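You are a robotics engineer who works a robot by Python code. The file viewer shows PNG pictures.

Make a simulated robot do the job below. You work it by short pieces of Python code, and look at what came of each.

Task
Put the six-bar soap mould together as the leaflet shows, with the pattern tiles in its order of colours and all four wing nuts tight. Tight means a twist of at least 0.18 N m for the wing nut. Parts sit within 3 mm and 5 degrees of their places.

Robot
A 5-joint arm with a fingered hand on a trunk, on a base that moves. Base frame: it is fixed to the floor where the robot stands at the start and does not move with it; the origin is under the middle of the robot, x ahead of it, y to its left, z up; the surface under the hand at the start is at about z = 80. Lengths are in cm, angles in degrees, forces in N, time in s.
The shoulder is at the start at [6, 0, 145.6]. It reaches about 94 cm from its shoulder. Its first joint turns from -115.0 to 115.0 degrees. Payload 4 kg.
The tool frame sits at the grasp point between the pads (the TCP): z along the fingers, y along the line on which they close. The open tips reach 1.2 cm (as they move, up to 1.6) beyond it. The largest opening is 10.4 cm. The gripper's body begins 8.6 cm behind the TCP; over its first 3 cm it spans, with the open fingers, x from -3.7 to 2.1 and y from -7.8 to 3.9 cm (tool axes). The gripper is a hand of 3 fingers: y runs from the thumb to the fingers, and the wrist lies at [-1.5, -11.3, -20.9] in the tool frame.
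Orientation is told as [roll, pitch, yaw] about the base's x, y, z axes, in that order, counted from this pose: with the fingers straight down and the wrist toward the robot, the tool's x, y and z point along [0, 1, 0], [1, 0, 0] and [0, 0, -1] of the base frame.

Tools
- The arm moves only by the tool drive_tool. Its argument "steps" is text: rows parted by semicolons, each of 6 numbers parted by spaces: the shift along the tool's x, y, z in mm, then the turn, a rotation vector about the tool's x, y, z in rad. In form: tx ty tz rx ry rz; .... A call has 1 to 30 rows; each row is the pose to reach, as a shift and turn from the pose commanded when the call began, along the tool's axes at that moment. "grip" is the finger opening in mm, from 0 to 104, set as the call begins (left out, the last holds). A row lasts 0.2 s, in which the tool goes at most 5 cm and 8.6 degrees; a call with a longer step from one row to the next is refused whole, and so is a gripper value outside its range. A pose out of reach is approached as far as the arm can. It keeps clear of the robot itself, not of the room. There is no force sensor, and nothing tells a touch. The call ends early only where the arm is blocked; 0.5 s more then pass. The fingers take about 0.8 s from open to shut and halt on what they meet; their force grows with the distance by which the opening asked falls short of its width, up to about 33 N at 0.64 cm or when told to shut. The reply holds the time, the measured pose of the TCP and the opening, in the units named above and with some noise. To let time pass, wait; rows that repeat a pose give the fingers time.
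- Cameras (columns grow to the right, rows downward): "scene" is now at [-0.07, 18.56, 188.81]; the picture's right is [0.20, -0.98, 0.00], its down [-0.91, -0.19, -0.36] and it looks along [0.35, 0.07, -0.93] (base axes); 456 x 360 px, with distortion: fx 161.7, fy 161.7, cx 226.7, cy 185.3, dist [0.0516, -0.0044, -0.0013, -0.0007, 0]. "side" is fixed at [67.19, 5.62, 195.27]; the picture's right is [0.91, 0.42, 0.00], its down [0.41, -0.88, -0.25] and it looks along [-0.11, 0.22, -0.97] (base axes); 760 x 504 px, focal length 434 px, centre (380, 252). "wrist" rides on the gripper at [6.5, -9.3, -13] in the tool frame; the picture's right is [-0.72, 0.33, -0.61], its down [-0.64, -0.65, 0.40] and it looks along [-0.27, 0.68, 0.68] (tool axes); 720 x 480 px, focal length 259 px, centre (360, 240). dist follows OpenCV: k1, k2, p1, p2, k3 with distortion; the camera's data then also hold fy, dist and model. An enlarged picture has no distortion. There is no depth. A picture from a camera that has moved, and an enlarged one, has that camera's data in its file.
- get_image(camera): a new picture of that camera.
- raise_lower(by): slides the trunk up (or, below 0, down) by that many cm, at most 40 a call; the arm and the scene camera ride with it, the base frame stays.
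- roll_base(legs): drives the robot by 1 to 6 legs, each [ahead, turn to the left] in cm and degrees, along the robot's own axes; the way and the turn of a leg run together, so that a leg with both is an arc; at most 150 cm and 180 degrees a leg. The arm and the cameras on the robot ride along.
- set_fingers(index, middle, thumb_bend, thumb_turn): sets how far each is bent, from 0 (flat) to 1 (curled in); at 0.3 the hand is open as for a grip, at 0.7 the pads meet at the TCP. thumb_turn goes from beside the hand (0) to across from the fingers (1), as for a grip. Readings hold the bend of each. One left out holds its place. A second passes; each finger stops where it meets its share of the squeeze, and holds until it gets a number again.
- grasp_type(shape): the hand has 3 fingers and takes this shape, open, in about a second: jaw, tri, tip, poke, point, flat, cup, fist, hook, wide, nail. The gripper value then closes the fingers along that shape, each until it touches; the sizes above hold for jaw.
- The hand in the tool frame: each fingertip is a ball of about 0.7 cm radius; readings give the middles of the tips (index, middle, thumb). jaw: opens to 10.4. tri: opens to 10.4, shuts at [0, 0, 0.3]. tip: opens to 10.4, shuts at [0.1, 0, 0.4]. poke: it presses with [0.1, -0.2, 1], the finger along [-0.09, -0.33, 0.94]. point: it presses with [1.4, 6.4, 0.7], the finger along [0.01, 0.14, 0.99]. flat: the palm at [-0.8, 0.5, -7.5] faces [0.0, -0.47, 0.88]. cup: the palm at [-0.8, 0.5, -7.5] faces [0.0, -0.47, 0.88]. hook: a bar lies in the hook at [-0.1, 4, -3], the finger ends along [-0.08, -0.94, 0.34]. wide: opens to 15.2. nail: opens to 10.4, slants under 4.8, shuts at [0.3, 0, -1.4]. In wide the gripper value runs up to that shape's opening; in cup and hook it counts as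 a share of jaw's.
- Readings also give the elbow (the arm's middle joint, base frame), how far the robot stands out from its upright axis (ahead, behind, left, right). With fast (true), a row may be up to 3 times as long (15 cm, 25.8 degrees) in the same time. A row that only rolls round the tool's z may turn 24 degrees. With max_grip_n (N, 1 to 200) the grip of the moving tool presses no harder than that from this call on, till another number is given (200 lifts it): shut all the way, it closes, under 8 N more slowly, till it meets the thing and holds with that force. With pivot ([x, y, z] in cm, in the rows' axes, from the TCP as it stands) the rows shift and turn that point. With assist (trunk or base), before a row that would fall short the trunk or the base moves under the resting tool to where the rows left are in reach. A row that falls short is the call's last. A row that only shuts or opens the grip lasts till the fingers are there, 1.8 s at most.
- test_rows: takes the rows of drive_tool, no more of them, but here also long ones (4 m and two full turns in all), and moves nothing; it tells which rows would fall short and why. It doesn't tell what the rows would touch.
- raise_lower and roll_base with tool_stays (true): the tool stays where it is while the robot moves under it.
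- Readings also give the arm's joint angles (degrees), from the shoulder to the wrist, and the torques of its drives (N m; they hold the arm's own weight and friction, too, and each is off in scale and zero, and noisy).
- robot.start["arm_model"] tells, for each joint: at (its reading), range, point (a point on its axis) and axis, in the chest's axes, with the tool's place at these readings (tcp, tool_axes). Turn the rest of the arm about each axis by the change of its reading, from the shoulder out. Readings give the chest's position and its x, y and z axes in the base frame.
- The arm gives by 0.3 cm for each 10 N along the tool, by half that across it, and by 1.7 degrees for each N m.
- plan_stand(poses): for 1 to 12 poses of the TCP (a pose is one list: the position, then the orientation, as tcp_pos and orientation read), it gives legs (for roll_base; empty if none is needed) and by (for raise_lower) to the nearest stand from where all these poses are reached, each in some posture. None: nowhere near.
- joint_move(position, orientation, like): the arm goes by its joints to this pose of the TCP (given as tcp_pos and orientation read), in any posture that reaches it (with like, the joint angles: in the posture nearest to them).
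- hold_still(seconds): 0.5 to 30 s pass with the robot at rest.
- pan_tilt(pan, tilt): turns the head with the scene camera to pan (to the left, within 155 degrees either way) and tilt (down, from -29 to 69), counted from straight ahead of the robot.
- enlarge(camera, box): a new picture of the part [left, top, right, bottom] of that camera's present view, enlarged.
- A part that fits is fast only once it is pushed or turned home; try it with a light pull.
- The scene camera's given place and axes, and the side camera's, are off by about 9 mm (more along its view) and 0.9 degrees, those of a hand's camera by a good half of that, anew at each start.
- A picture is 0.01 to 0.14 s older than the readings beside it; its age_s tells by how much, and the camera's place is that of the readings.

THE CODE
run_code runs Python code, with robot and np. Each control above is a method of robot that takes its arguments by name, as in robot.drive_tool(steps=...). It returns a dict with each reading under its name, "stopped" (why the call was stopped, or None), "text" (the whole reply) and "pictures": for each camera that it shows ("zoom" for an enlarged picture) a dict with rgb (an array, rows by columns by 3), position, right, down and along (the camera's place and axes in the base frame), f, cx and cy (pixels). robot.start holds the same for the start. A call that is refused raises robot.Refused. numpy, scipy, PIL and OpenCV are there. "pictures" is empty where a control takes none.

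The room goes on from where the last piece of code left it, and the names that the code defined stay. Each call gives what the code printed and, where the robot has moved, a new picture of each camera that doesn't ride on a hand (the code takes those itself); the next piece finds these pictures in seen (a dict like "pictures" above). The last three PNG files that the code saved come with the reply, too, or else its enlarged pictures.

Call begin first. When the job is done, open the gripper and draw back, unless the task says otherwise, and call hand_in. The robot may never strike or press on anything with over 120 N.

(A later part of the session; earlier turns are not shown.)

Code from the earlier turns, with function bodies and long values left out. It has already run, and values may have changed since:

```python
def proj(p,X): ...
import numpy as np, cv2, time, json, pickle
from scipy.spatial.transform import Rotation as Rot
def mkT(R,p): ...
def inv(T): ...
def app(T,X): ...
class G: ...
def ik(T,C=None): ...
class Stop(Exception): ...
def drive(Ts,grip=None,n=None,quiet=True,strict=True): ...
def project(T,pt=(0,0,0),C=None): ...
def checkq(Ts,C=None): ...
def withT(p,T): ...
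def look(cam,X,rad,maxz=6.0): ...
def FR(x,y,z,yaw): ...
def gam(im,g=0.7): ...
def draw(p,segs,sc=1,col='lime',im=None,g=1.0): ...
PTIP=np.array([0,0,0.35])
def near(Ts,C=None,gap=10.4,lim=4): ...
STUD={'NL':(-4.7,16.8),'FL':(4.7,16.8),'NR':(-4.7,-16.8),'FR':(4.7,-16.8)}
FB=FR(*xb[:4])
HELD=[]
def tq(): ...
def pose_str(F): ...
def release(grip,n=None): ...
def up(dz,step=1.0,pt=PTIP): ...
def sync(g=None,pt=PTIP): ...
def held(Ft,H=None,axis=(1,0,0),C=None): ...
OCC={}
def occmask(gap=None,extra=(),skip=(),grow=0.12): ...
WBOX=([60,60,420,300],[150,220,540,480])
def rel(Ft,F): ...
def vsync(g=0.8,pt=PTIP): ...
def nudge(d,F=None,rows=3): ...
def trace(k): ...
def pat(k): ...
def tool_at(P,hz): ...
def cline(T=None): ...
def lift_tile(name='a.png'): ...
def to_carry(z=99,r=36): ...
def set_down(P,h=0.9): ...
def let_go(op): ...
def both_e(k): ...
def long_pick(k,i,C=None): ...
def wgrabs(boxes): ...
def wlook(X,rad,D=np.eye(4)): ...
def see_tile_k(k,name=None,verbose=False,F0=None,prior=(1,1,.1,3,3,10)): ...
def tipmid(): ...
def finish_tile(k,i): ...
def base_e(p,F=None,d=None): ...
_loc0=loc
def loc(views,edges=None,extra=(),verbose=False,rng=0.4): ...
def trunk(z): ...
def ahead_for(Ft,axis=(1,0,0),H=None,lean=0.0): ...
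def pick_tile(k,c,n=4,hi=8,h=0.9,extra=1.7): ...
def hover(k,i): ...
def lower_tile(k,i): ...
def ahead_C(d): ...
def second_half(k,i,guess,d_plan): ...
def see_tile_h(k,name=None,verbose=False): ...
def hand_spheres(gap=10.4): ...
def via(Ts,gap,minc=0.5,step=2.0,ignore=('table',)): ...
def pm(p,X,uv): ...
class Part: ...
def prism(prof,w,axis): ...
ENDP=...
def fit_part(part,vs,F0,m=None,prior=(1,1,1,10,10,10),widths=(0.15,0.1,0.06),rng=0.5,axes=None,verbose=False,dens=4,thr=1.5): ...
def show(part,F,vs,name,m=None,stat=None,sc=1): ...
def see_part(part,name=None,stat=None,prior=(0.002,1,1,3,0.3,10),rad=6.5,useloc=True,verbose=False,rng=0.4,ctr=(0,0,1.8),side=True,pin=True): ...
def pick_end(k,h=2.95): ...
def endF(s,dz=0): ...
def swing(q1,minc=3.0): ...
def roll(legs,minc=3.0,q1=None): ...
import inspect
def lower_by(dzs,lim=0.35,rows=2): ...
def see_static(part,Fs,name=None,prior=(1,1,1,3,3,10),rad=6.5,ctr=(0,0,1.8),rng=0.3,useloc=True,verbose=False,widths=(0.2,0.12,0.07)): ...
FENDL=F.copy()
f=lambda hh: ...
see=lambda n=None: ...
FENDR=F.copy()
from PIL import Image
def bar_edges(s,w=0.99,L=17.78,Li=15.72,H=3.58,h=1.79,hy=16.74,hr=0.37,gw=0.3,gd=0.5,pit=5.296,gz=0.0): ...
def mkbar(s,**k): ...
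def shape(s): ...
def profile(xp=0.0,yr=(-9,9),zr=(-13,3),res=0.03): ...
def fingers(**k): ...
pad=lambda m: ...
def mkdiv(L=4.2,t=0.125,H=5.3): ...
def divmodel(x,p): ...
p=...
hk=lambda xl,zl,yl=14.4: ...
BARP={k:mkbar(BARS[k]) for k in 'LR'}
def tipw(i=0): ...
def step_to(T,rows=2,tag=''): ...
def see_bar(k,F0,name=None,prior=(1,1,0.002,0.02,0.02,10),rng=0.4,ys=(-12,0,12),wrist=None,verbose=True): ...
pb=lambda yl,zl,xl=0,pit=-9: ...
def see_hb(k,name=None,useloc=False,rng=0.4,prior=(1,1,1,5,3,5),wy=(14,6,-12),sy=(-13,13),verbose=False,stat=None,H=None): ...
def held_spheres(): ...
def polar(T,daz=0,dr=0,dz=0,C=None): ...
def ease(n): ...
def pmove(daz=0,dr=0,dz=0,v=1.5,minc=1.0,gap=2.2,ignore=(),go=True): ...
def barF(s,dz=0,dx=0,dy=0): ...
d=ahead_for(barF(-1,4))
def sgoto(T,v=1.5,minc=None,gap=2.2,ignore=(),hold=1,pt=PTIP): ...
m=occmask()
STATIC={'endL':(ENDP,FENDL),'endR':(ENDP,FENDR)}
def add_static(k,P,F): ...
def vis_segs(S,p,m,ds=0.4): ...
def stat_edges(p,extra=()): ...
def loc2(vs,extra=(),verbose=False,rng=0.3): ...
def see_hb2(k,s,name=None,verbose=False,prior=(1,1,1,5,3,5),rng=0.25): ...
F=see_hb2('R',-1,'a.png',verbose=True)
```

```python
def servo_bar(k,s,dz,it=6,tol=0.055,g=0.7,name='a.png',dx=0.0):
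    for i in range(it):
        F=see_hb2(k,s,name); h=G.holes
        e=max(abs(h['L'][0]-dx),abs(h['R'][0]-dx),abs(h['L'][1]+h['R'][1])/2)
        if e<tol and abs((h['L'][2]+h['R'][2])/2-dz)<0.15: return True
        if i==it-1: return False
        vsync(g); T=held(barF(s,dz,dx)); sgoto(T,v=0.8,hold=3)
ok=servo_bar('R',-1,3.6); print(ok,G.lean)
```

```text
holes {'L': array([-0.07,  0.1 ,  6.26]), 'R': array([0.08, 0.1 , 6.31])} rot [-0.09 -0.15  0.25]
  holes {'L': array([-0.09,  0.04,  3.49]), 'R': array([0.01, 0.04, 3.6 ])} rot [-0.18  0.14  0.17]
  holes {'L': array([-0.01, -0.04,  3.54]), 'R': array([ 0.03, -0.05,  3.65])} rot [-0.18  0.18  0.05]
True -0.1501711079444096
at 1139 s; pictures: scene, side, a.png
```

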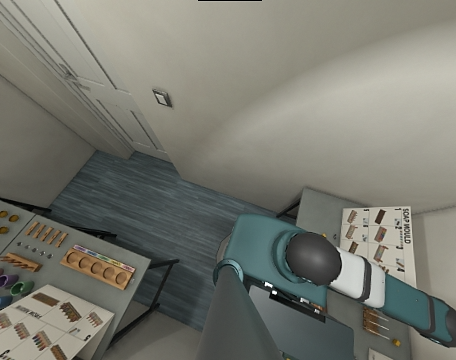

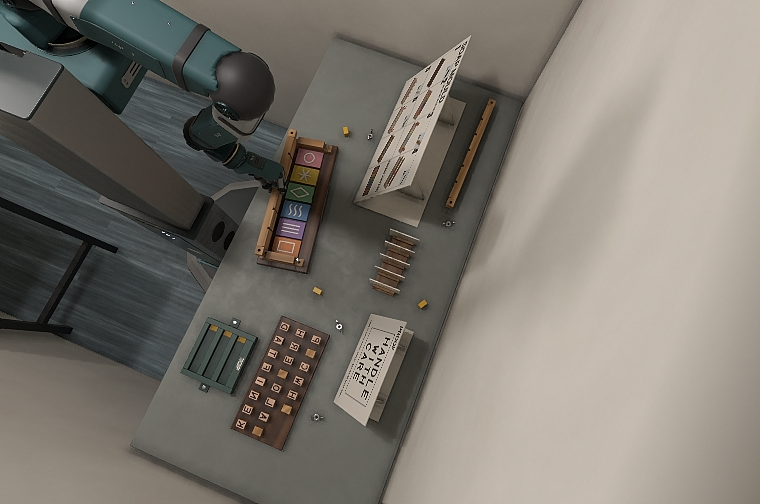

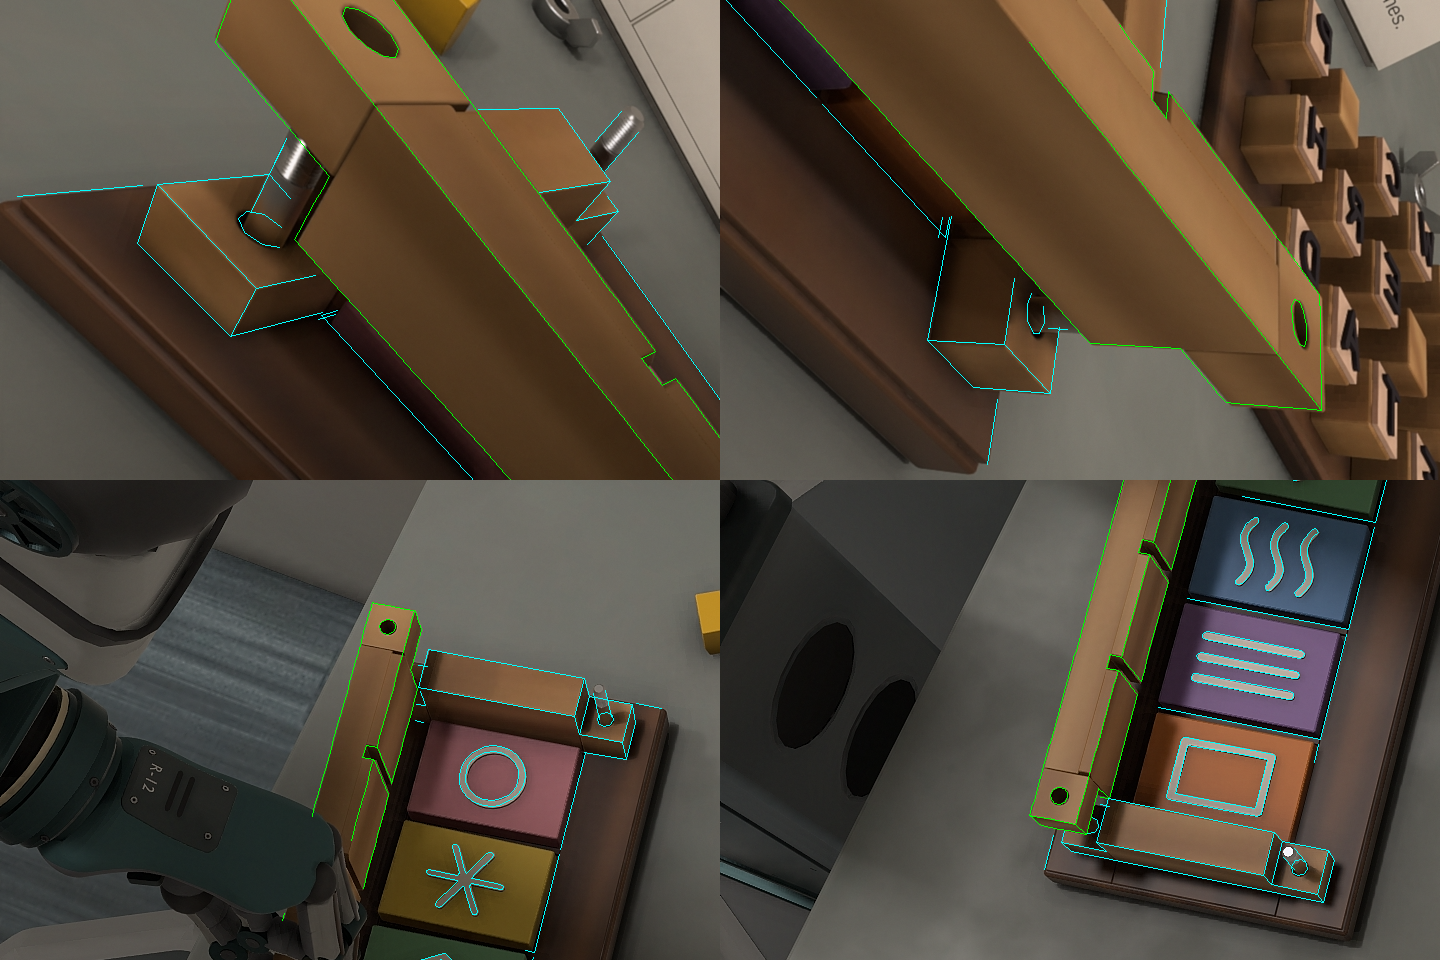

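```python
nudge([-0.01,0.025,0],rows=1)
ok=lower_by([0.25,0.2,0.2,0.2]); F=see_hb2('R',-1,'a.png'); h=G.holes
if ok and abs(h['L'][2]-h['R'][2])<0.25 and max(h['L'][2],h['R'][2])<2.95:
    ok=lower_by([0.3,0.3]); F=see_hb2('R',-1,'a.png')
```

```text
dz 0.25 z 88.52 cmd 88.52 tq [0.   0.25 0.25 0.14 0.08] gap 1.3
 dz 0.2 z 88.29 cmd 88.32 tq [-0.71  0.23  0.26  0.16 -0.01] gap 1.3
 dz 0.2 z 88.02 cmd 88.12 tq [ 0.29 -0.07  0.41  0.    0.13] gap 1.31
 dz 0.2 z 87.81 cmd 87.92 tq [-0.28  0.95  0.19  0.06  0.09] gap 1.36
  holes {'L': array([0.08, 0.03, 2.61]), 'R': array([-0.09,  0.03,  2.86])} rot [-0.44 -0.06 -0.31]
at 1142 s; pictures: scene, side, a.png
```

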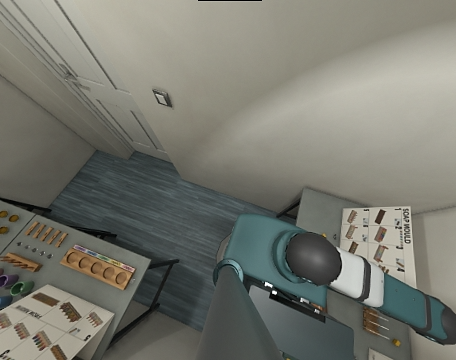

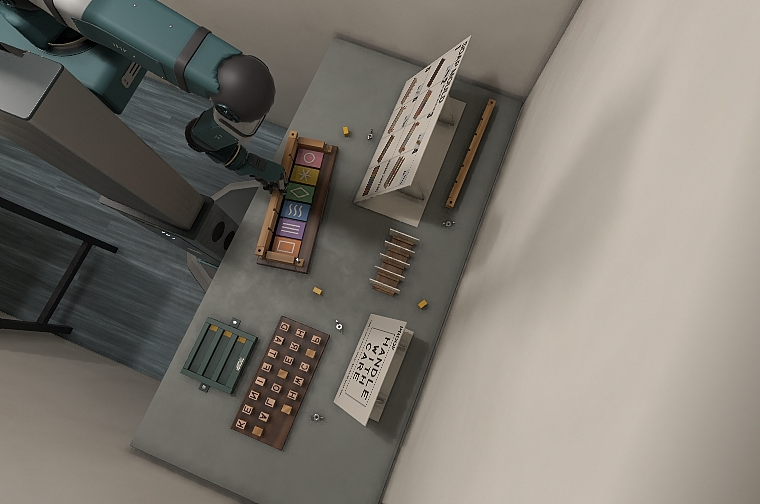

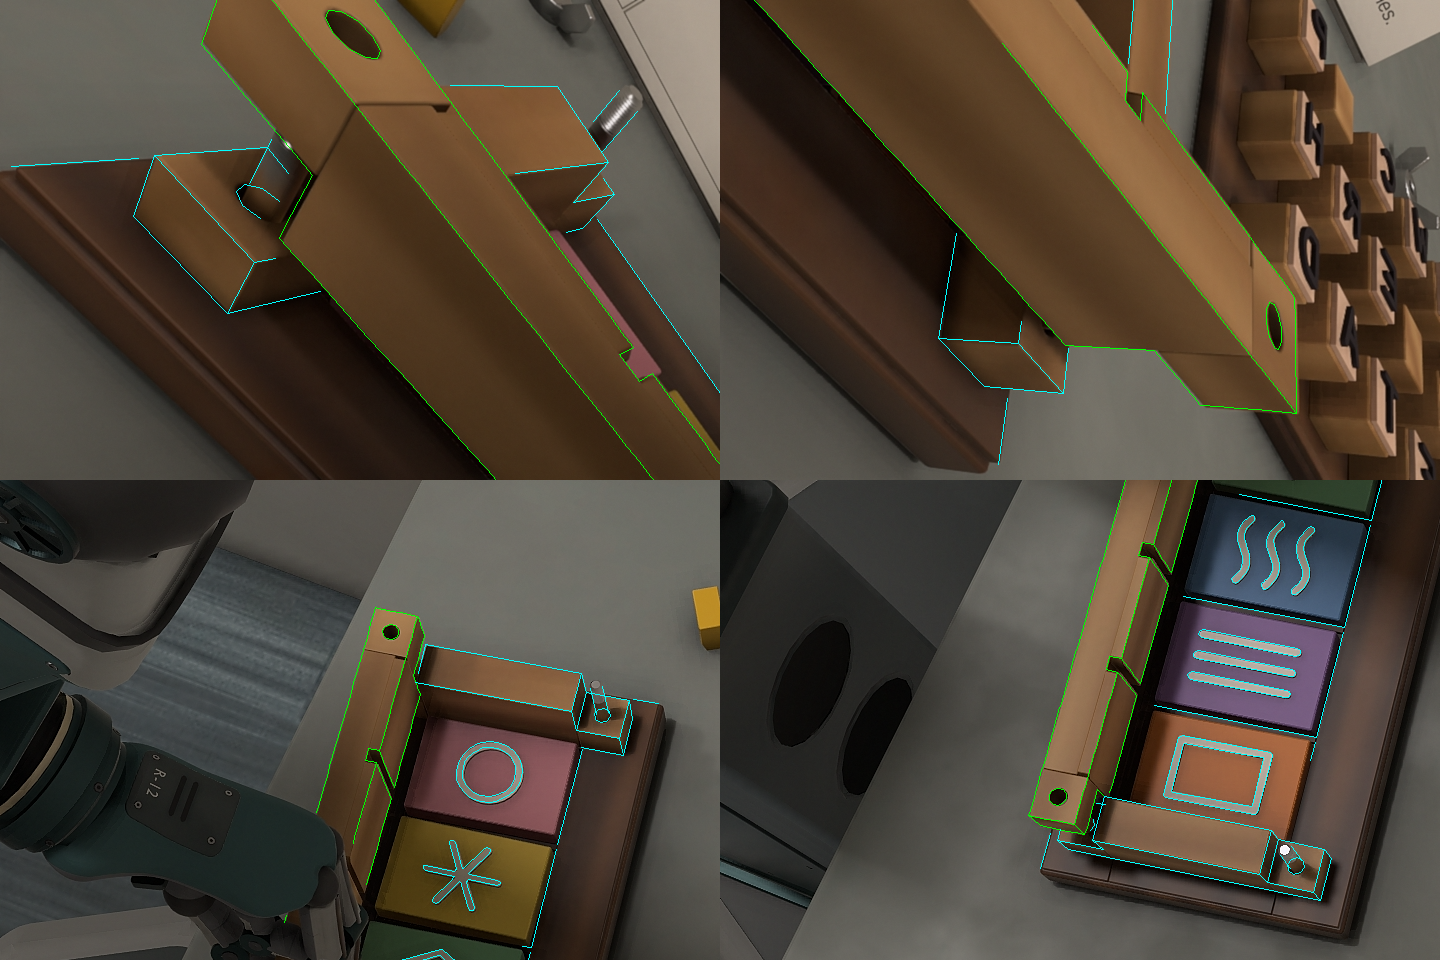

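```python
ok=lower_by([0.3,0.3]); F=see_hb2('R',-1,'a.png'); print(pose_str(G.H))
```

```text
dz 0.3 z 87.54 cmd 87.62 tq [-0.26  0.35  0.4   0.04 -0.04] gap 1.36
 dz 0.3 z 87.32 cmd 87.32 tq [ 0.01 -0.63 -0.16  0.06  0.04] gap 1.36
  holes {'L': array([ 0.08, -0.08,  2.32]), 'R': array([-0.09, -0.08,  2.07])} rot [ 0.42 -0.1  -0.3 ]
pos [ 0.78 -0.37  2.99] rpy [-165.3   -6.    91.5]
at 1144 s; pictures: scene, side, a.png
```

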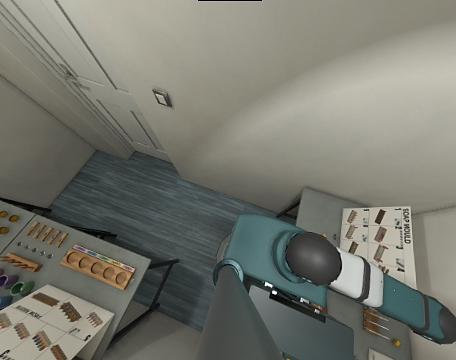

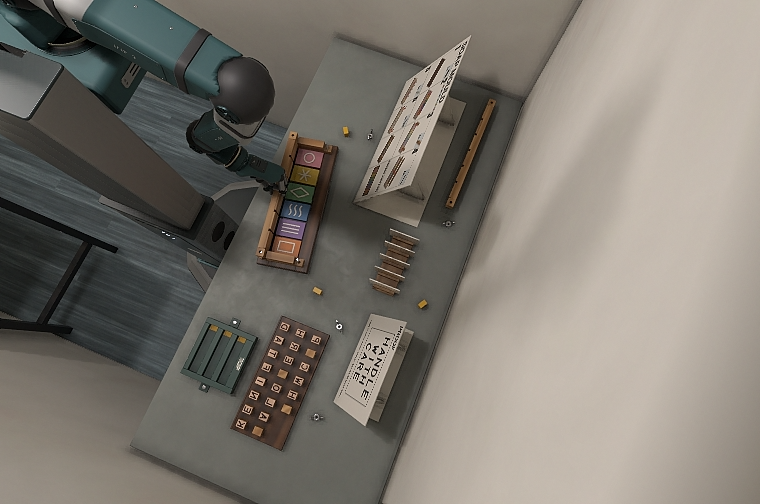

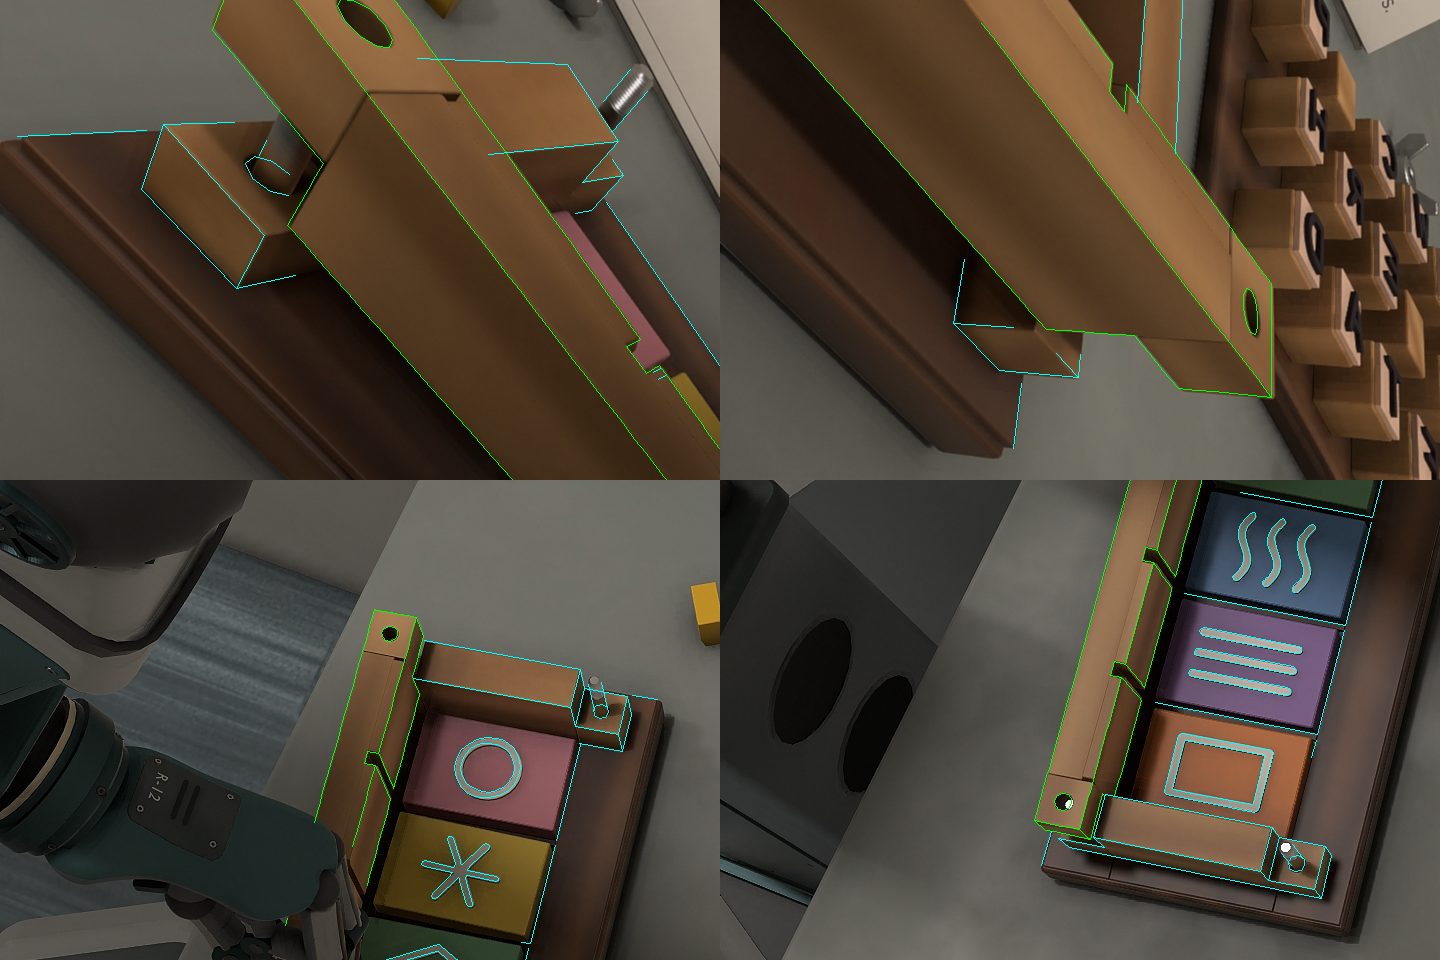

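```python
def twist(dyaw=0,d=(0,0,0),rows=3):
    # small change of the held thing's yaw by lean, with a shift along the mould's axes
    P=app(G.Tc,PTIP)+FB[:3,:3]@np.array(d,float); T=G.Tc.copy(); T[:3,:3]=Rot.from_euler('z',dyaw,degrees=True).as_matrix()@T[:3,:3]; T[:3,3]=P-T[:3,:3]@PTIP
    Hh=mkT(T[:3,:3].T@FB[:3,:3],PTIP); T=held(T@Hh,H=Hh); checkq([T]); drive([T]*rows)
twist(0.35,(-0.05,0.06,0)); print(G.lean); F=see_hb2('R',-1,'a.png'); print(pose_str(G.H),tq())
```

```text
-0.20953356861214575
  holes {'L': array([-0.05, -0.08,  2.22]), 'R': array([-0.09, -0.08,  2.07])} rot [ 0.26 -0.17 -0.08]
pos [ 0.78 -0.37  2.99] rpy [-165.5   -5.9   91.3] [-1.53 -9.86  2.05 -0.65  0.07]
at 1145 s; pictures: scene, side, a.png
```

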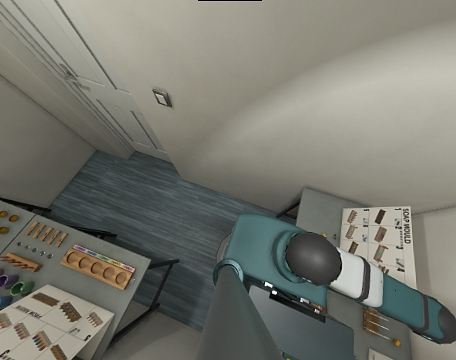

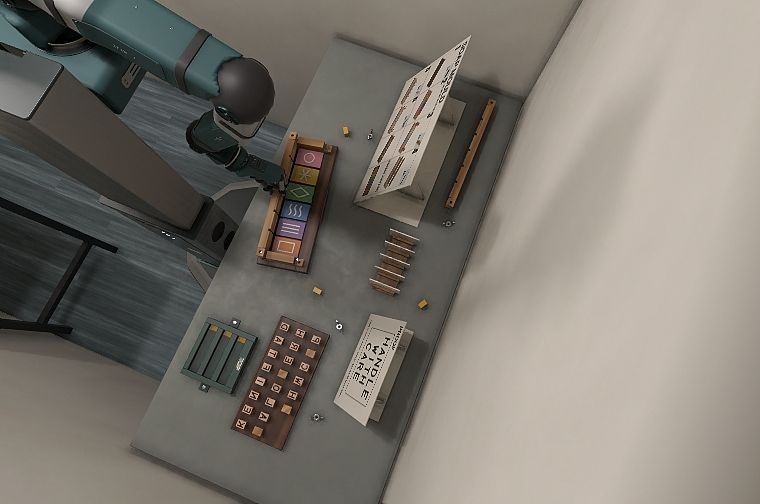

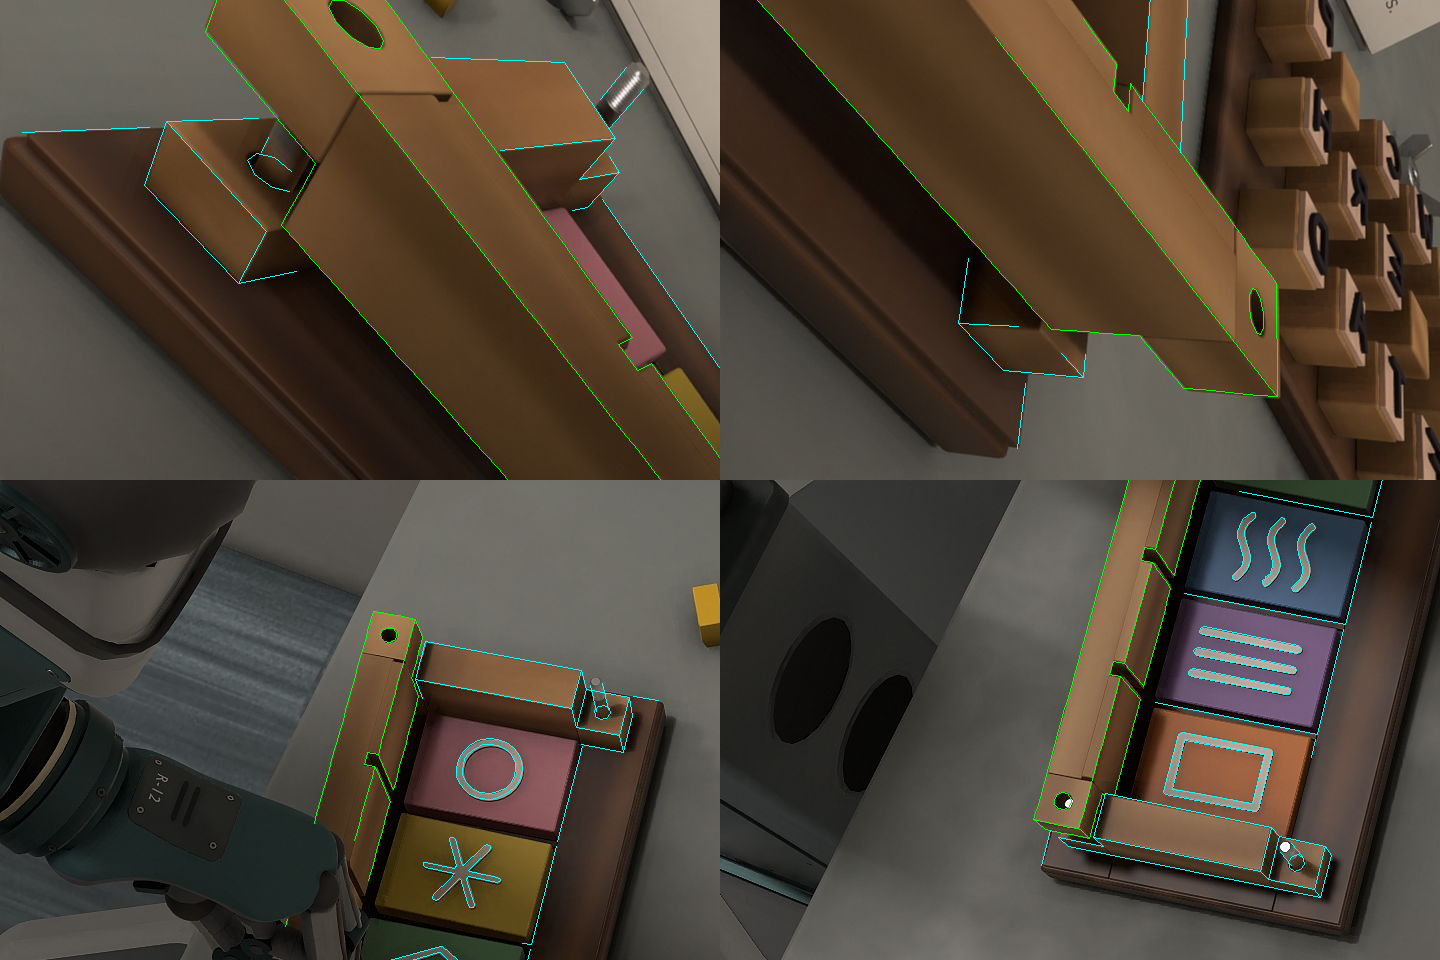

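```python
nudge([0,0.07,0]); F=see_hb2('R',-1)
ok=lower_by([0.25,0.25,0.25]); F=see_hb2('R',-1,'a.png'); h=G.holes; print(pose_str(G.H))
```

```text
holes {'L': array([-0.04,  0.08,  2.31]), 'R': array([-0.1 ,  0.08,  2.08])} rot [ 0.39 -0.24 -0.11]
 dz 0.25 z 87.0 cmd 87.07 tq [ 0.26  1.77  0.21  0.19 -0.13] gap 1.38
 dz 0.25 z 86.95 cmd 86.82 tq [ 0.03  1.06 -0.42  0.33 -0.13] gap 1.43
 dz 0.25 z 86.84 cmd 86.57 tq [ 0.31  1.92 -1.26  0.81 -0.19] gap 1.48
contact
  holes {'L': array([-0.09,  0.05,  1.82]), 'R': array([-0.09,  0.05,  1.82])} rot [-0.   -0.64 -0.02]
pos [ 0.69 -0.32  2.87] rpy [-165.9   -5.6   91.4]
at 1147 s; pictures: scene, side, a.png
```

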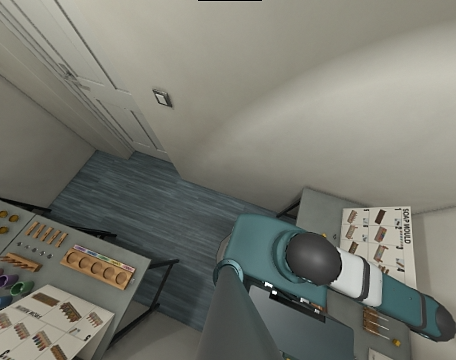

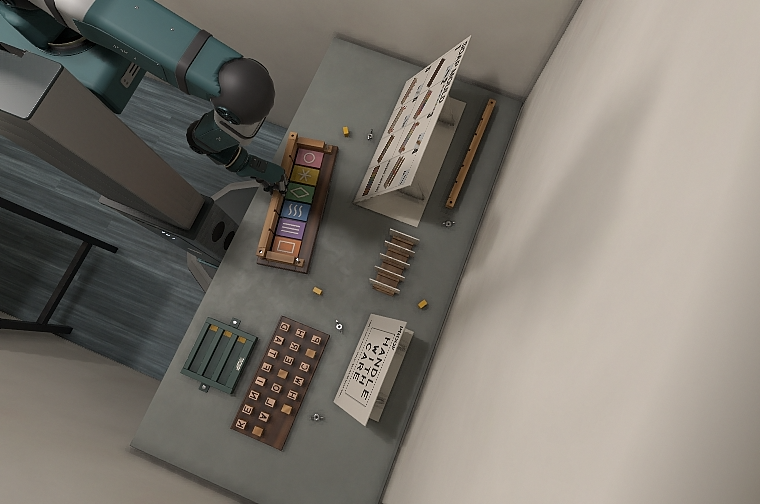

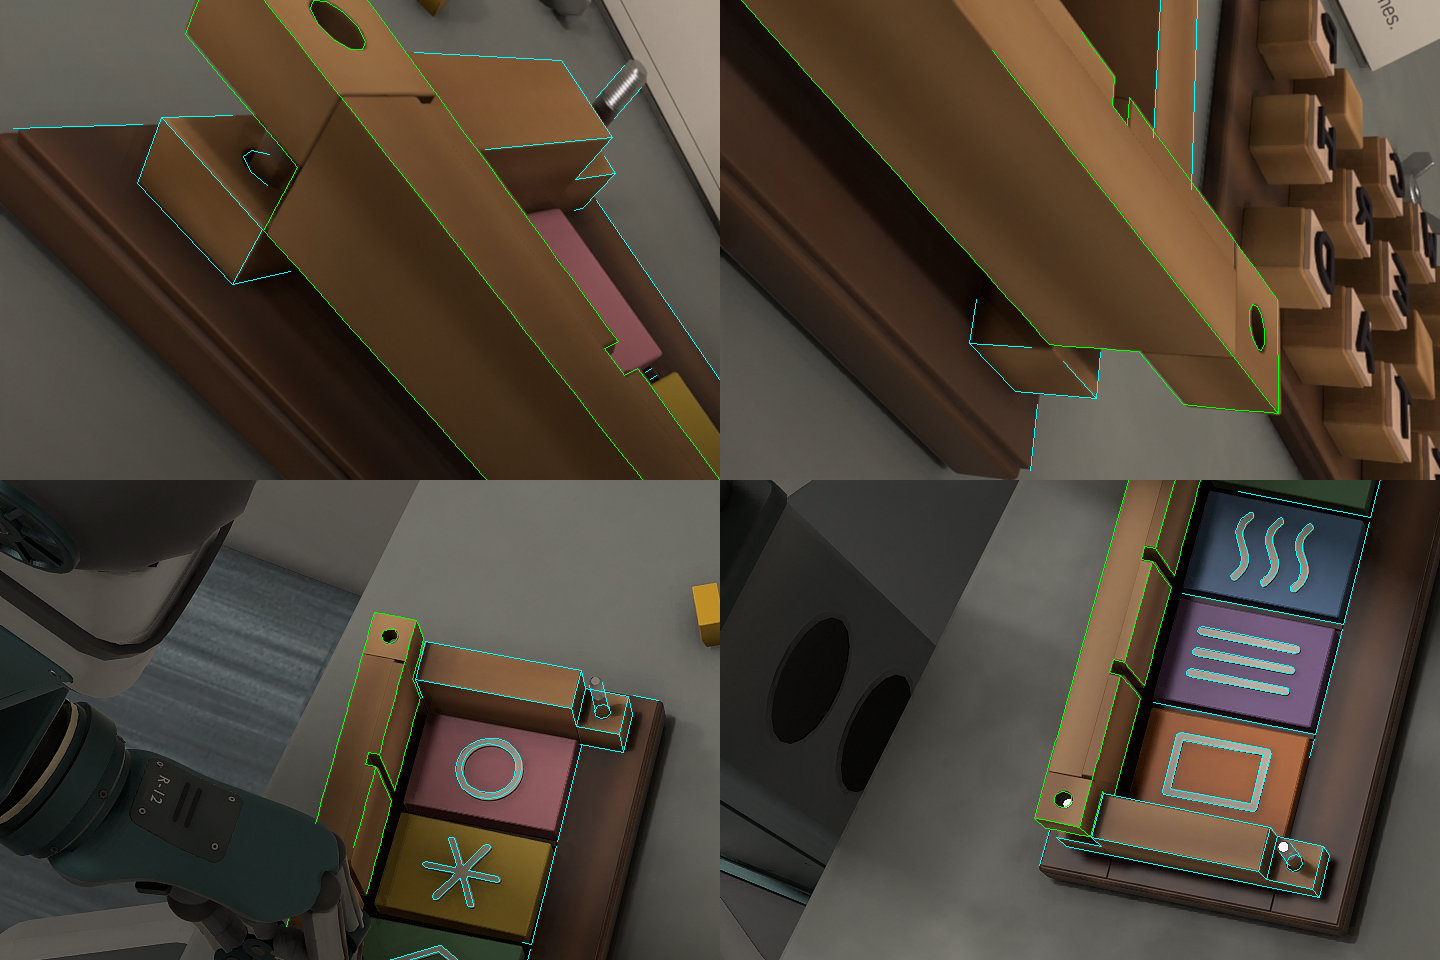

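```python
nudge([0,0,0.27]); print(tq()); F=see_hb2('R',-1); D=G.Tv@inv(G.Tp)
P=BARP['R']; m=occmask(); ims=[]; ims2=[]
for y in (15.75,-15.75):
    X=app(FB,[-5.2,y,1.8]); w=wlook(X,1.6,D); s=look('side',app(FB,[-4.2,y,3.0]),2.5)
    ims.append(gam(w['rgb'],0.6)[:480,:720]); ims2.append(gam(s['rgb'],0.6)[:480,:720])
Image.fromarray(np.vstack([np.hstack(ims),np.hstack(ims2)]).astype(np.uint8)).save('a.png')
```

```text
[-1.02 -9.64  1.93 -0.71  0.04]
  holes {'L': array([0.02, 0.04, 1.63]), 'R': array([-0.01,  0.04,  1.67])} rot [-0.06 -1.07 -0.05]
at 1148 s; pictures: scene, side, a.png
```

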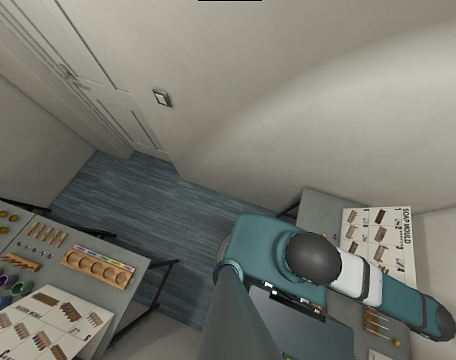

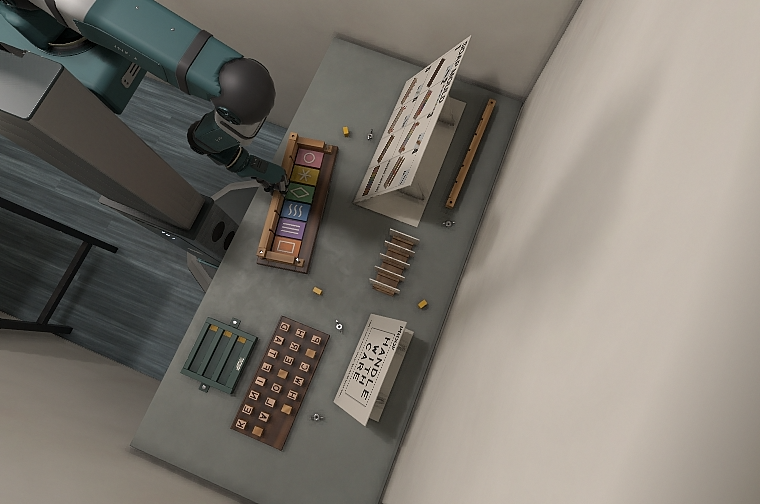

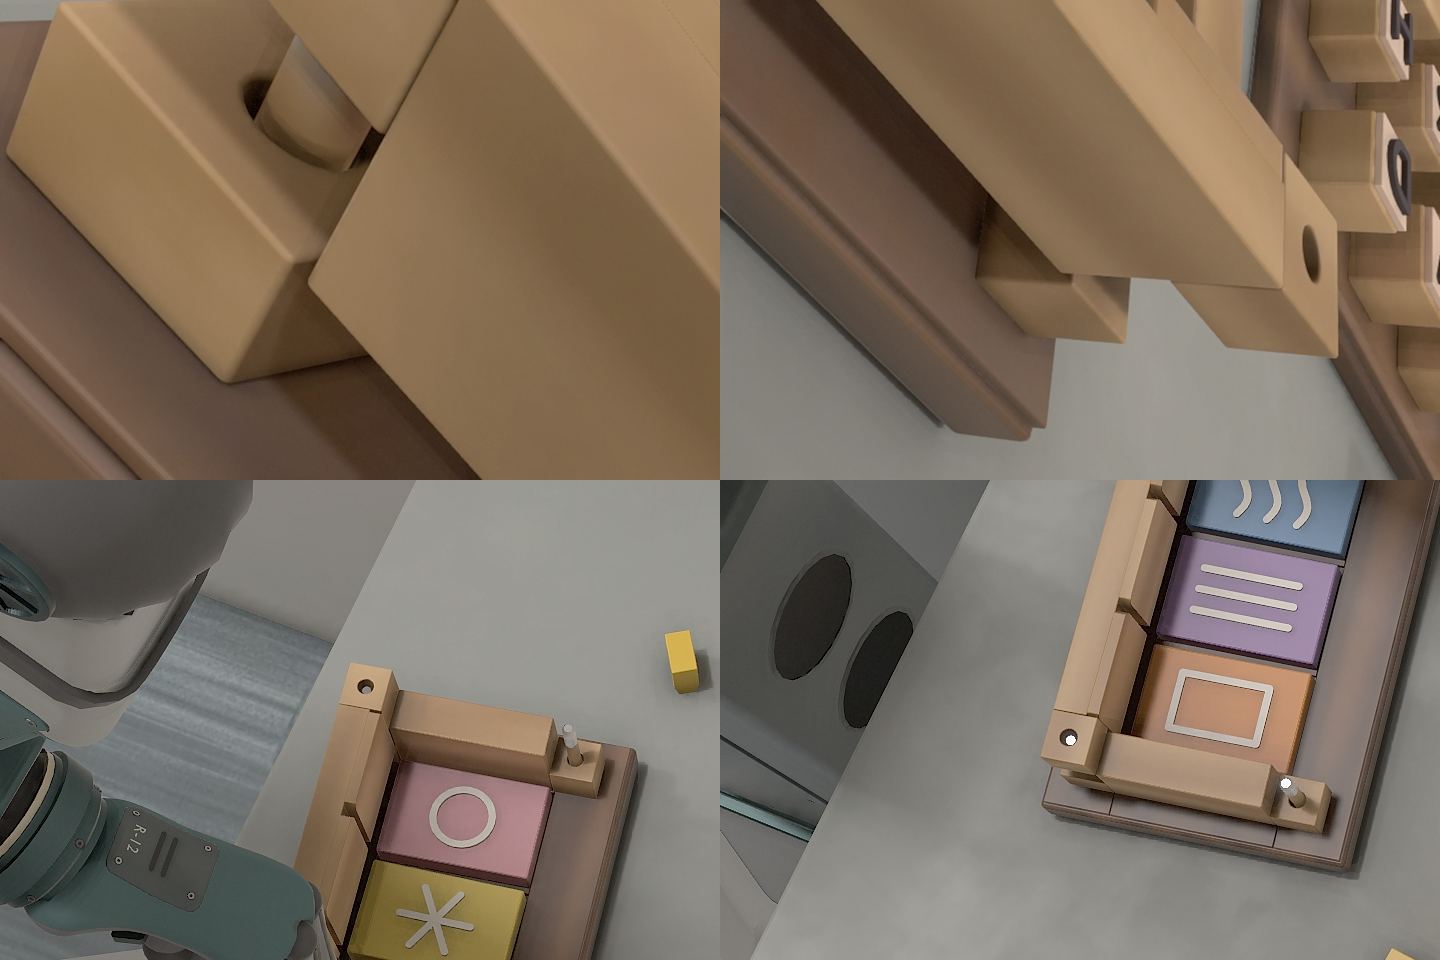

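```python
ok=lower_by([0.25,0.25,0.25],lim=0.4); F=see_hb2('R',-1,'a.png'); print(pose_str(G.H))
if ok:
    ok=lower_by([0.25,0.25,0.2,0.15],lim=0.4); F=see_hb2('R',-1,'a.png'); print(pose_str(G.H),tq())
```

```text
dz 0.25 z 86.63 cmd 86.59 tq [ 0.03 -0.49  0.19 -0.01 -0.02] gap 1.48
 dz 0.25 z 86.49 cmd 86.34 tq [-0.19  0.58  0.09  0.14  0.03] gap 1.46
 dz 0.25 z 86.15 cmd 86.09 tq [-0.39  0.12 -0.26  0.12  0.04] gap 1.39
  holes {'L': array([-0.05, -0.03,  1.04]), 'R': array([-0.06, -0.03,  1.1 ])} rot [-0.1  -1.72 -0.02]
pos [ 0.72 -0.3   2.98] rpy [-166.    -4.4   91.7]
 dz 0.25 z 85.81 cmd 85.84 tq [-0.26 -0.64  0.63 -0.04 -0.01] gap 1.4
 dz 0.25 z 85.64 cmd 85.59 tq [-0.13 -0.25 -0.14 -0.05  0.06] gap 1.4
 dz 0.2 z 85.32 cmd 85.39 tq [-0.24  0.17 -0.17 -0.05 -0.04] gap 1.4
 dz 0.15 z 85.27 cmd 85.24 tq [-0.53  0.57  0.12 -0.06  0.19] gap 1.4
  holes {'L': array([-0.03,  0.06,  0.35]), 'R': array([-0.02,  0.06,  0.07])} rot [ 0.47 -1.98  0.  ]
pos [ 0.69 -0.31  2.96] rpy [-165.5   -4.2   91.8] [-1.94 -8.95  1.79 -0.65  0.27]
at 1153 s; pictures: scene, side, a.png
```

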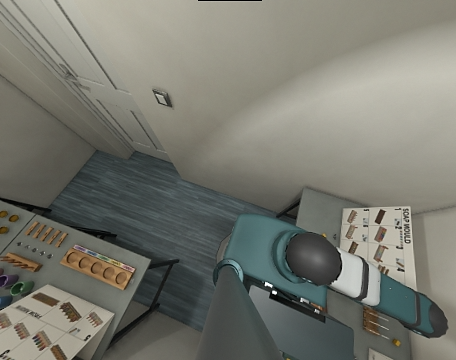

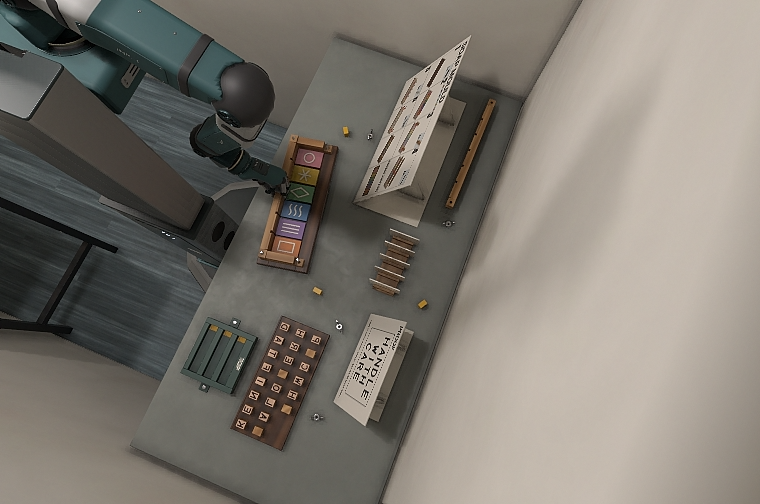

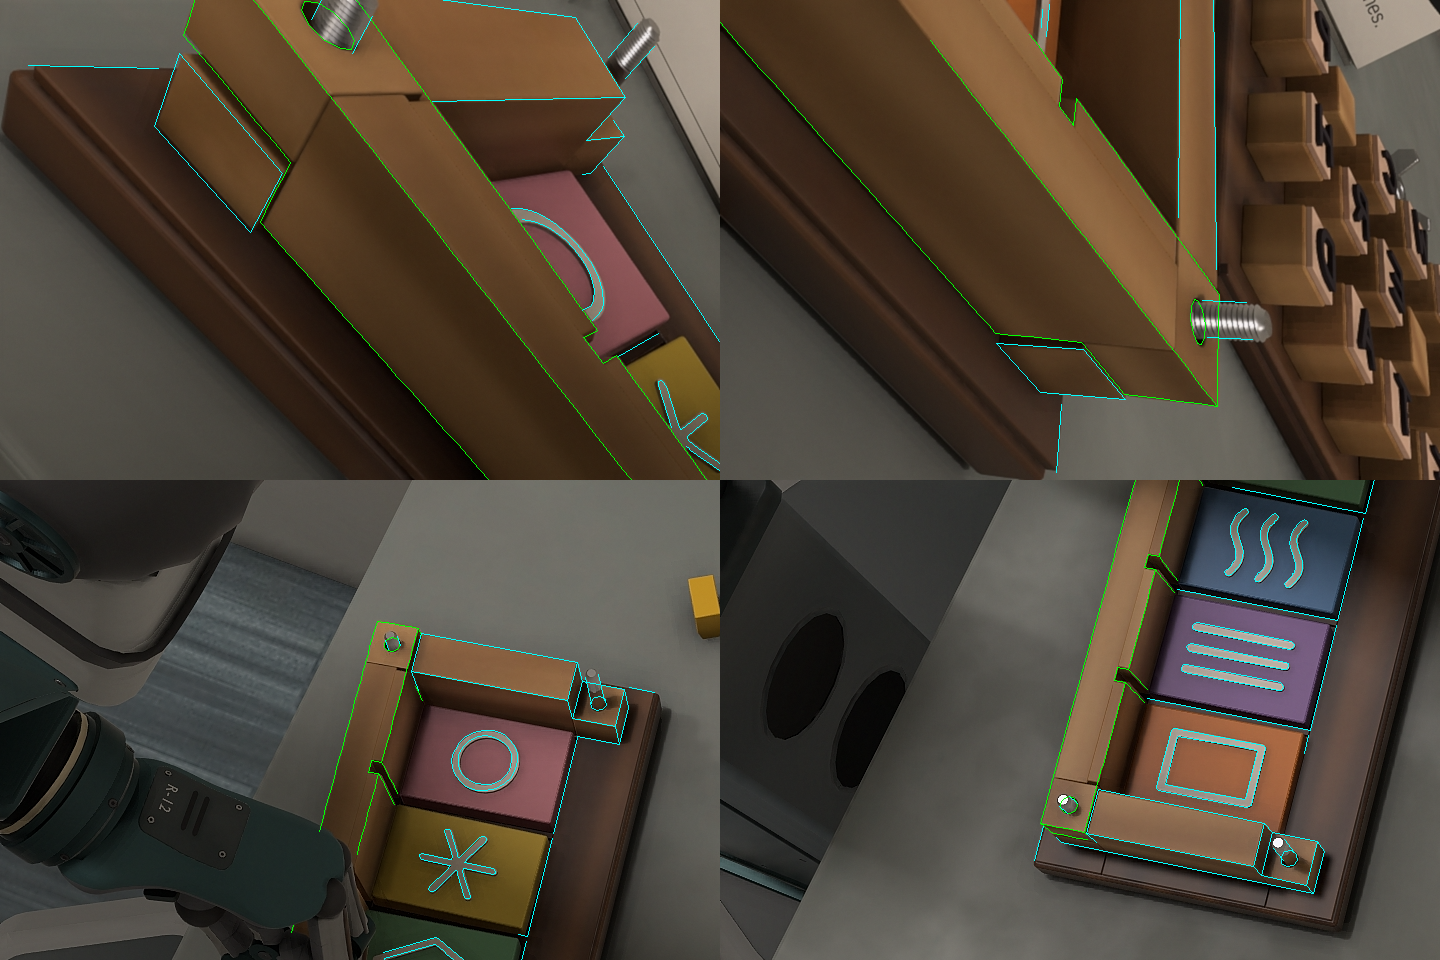

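```python
lower_by([0.15]); drive([G.Tc]*2,n=1.5); release(32); HELD[:]=[]; up(3.5)
G.H=inv(G.T)@barF(-1); F=see_hb2('R',-1,'a.png',verbose=True); print(rel(barF(-1),F))
```

```text
dz 0.15 z 85.17 cmd 85.09 tq [ 0.09 -0.97  0.24  0.1  -0.2 ] gap 1.4
n 452 med 0.0135 inl 0.95
n 1126 med 0.0104 inl 0.9
  holes {'L': array([-0.  ,  0.08,  0.06]), 'R': array([0.  , 0.08, 0.05])} rot [ 0.03 -0.68 -0.  ]
(array([0.02, 0.08, 0.05]), array([ 0.03, -0.68, -0.  ]))
at 1157 s; pictures: scene, side, a.png
```

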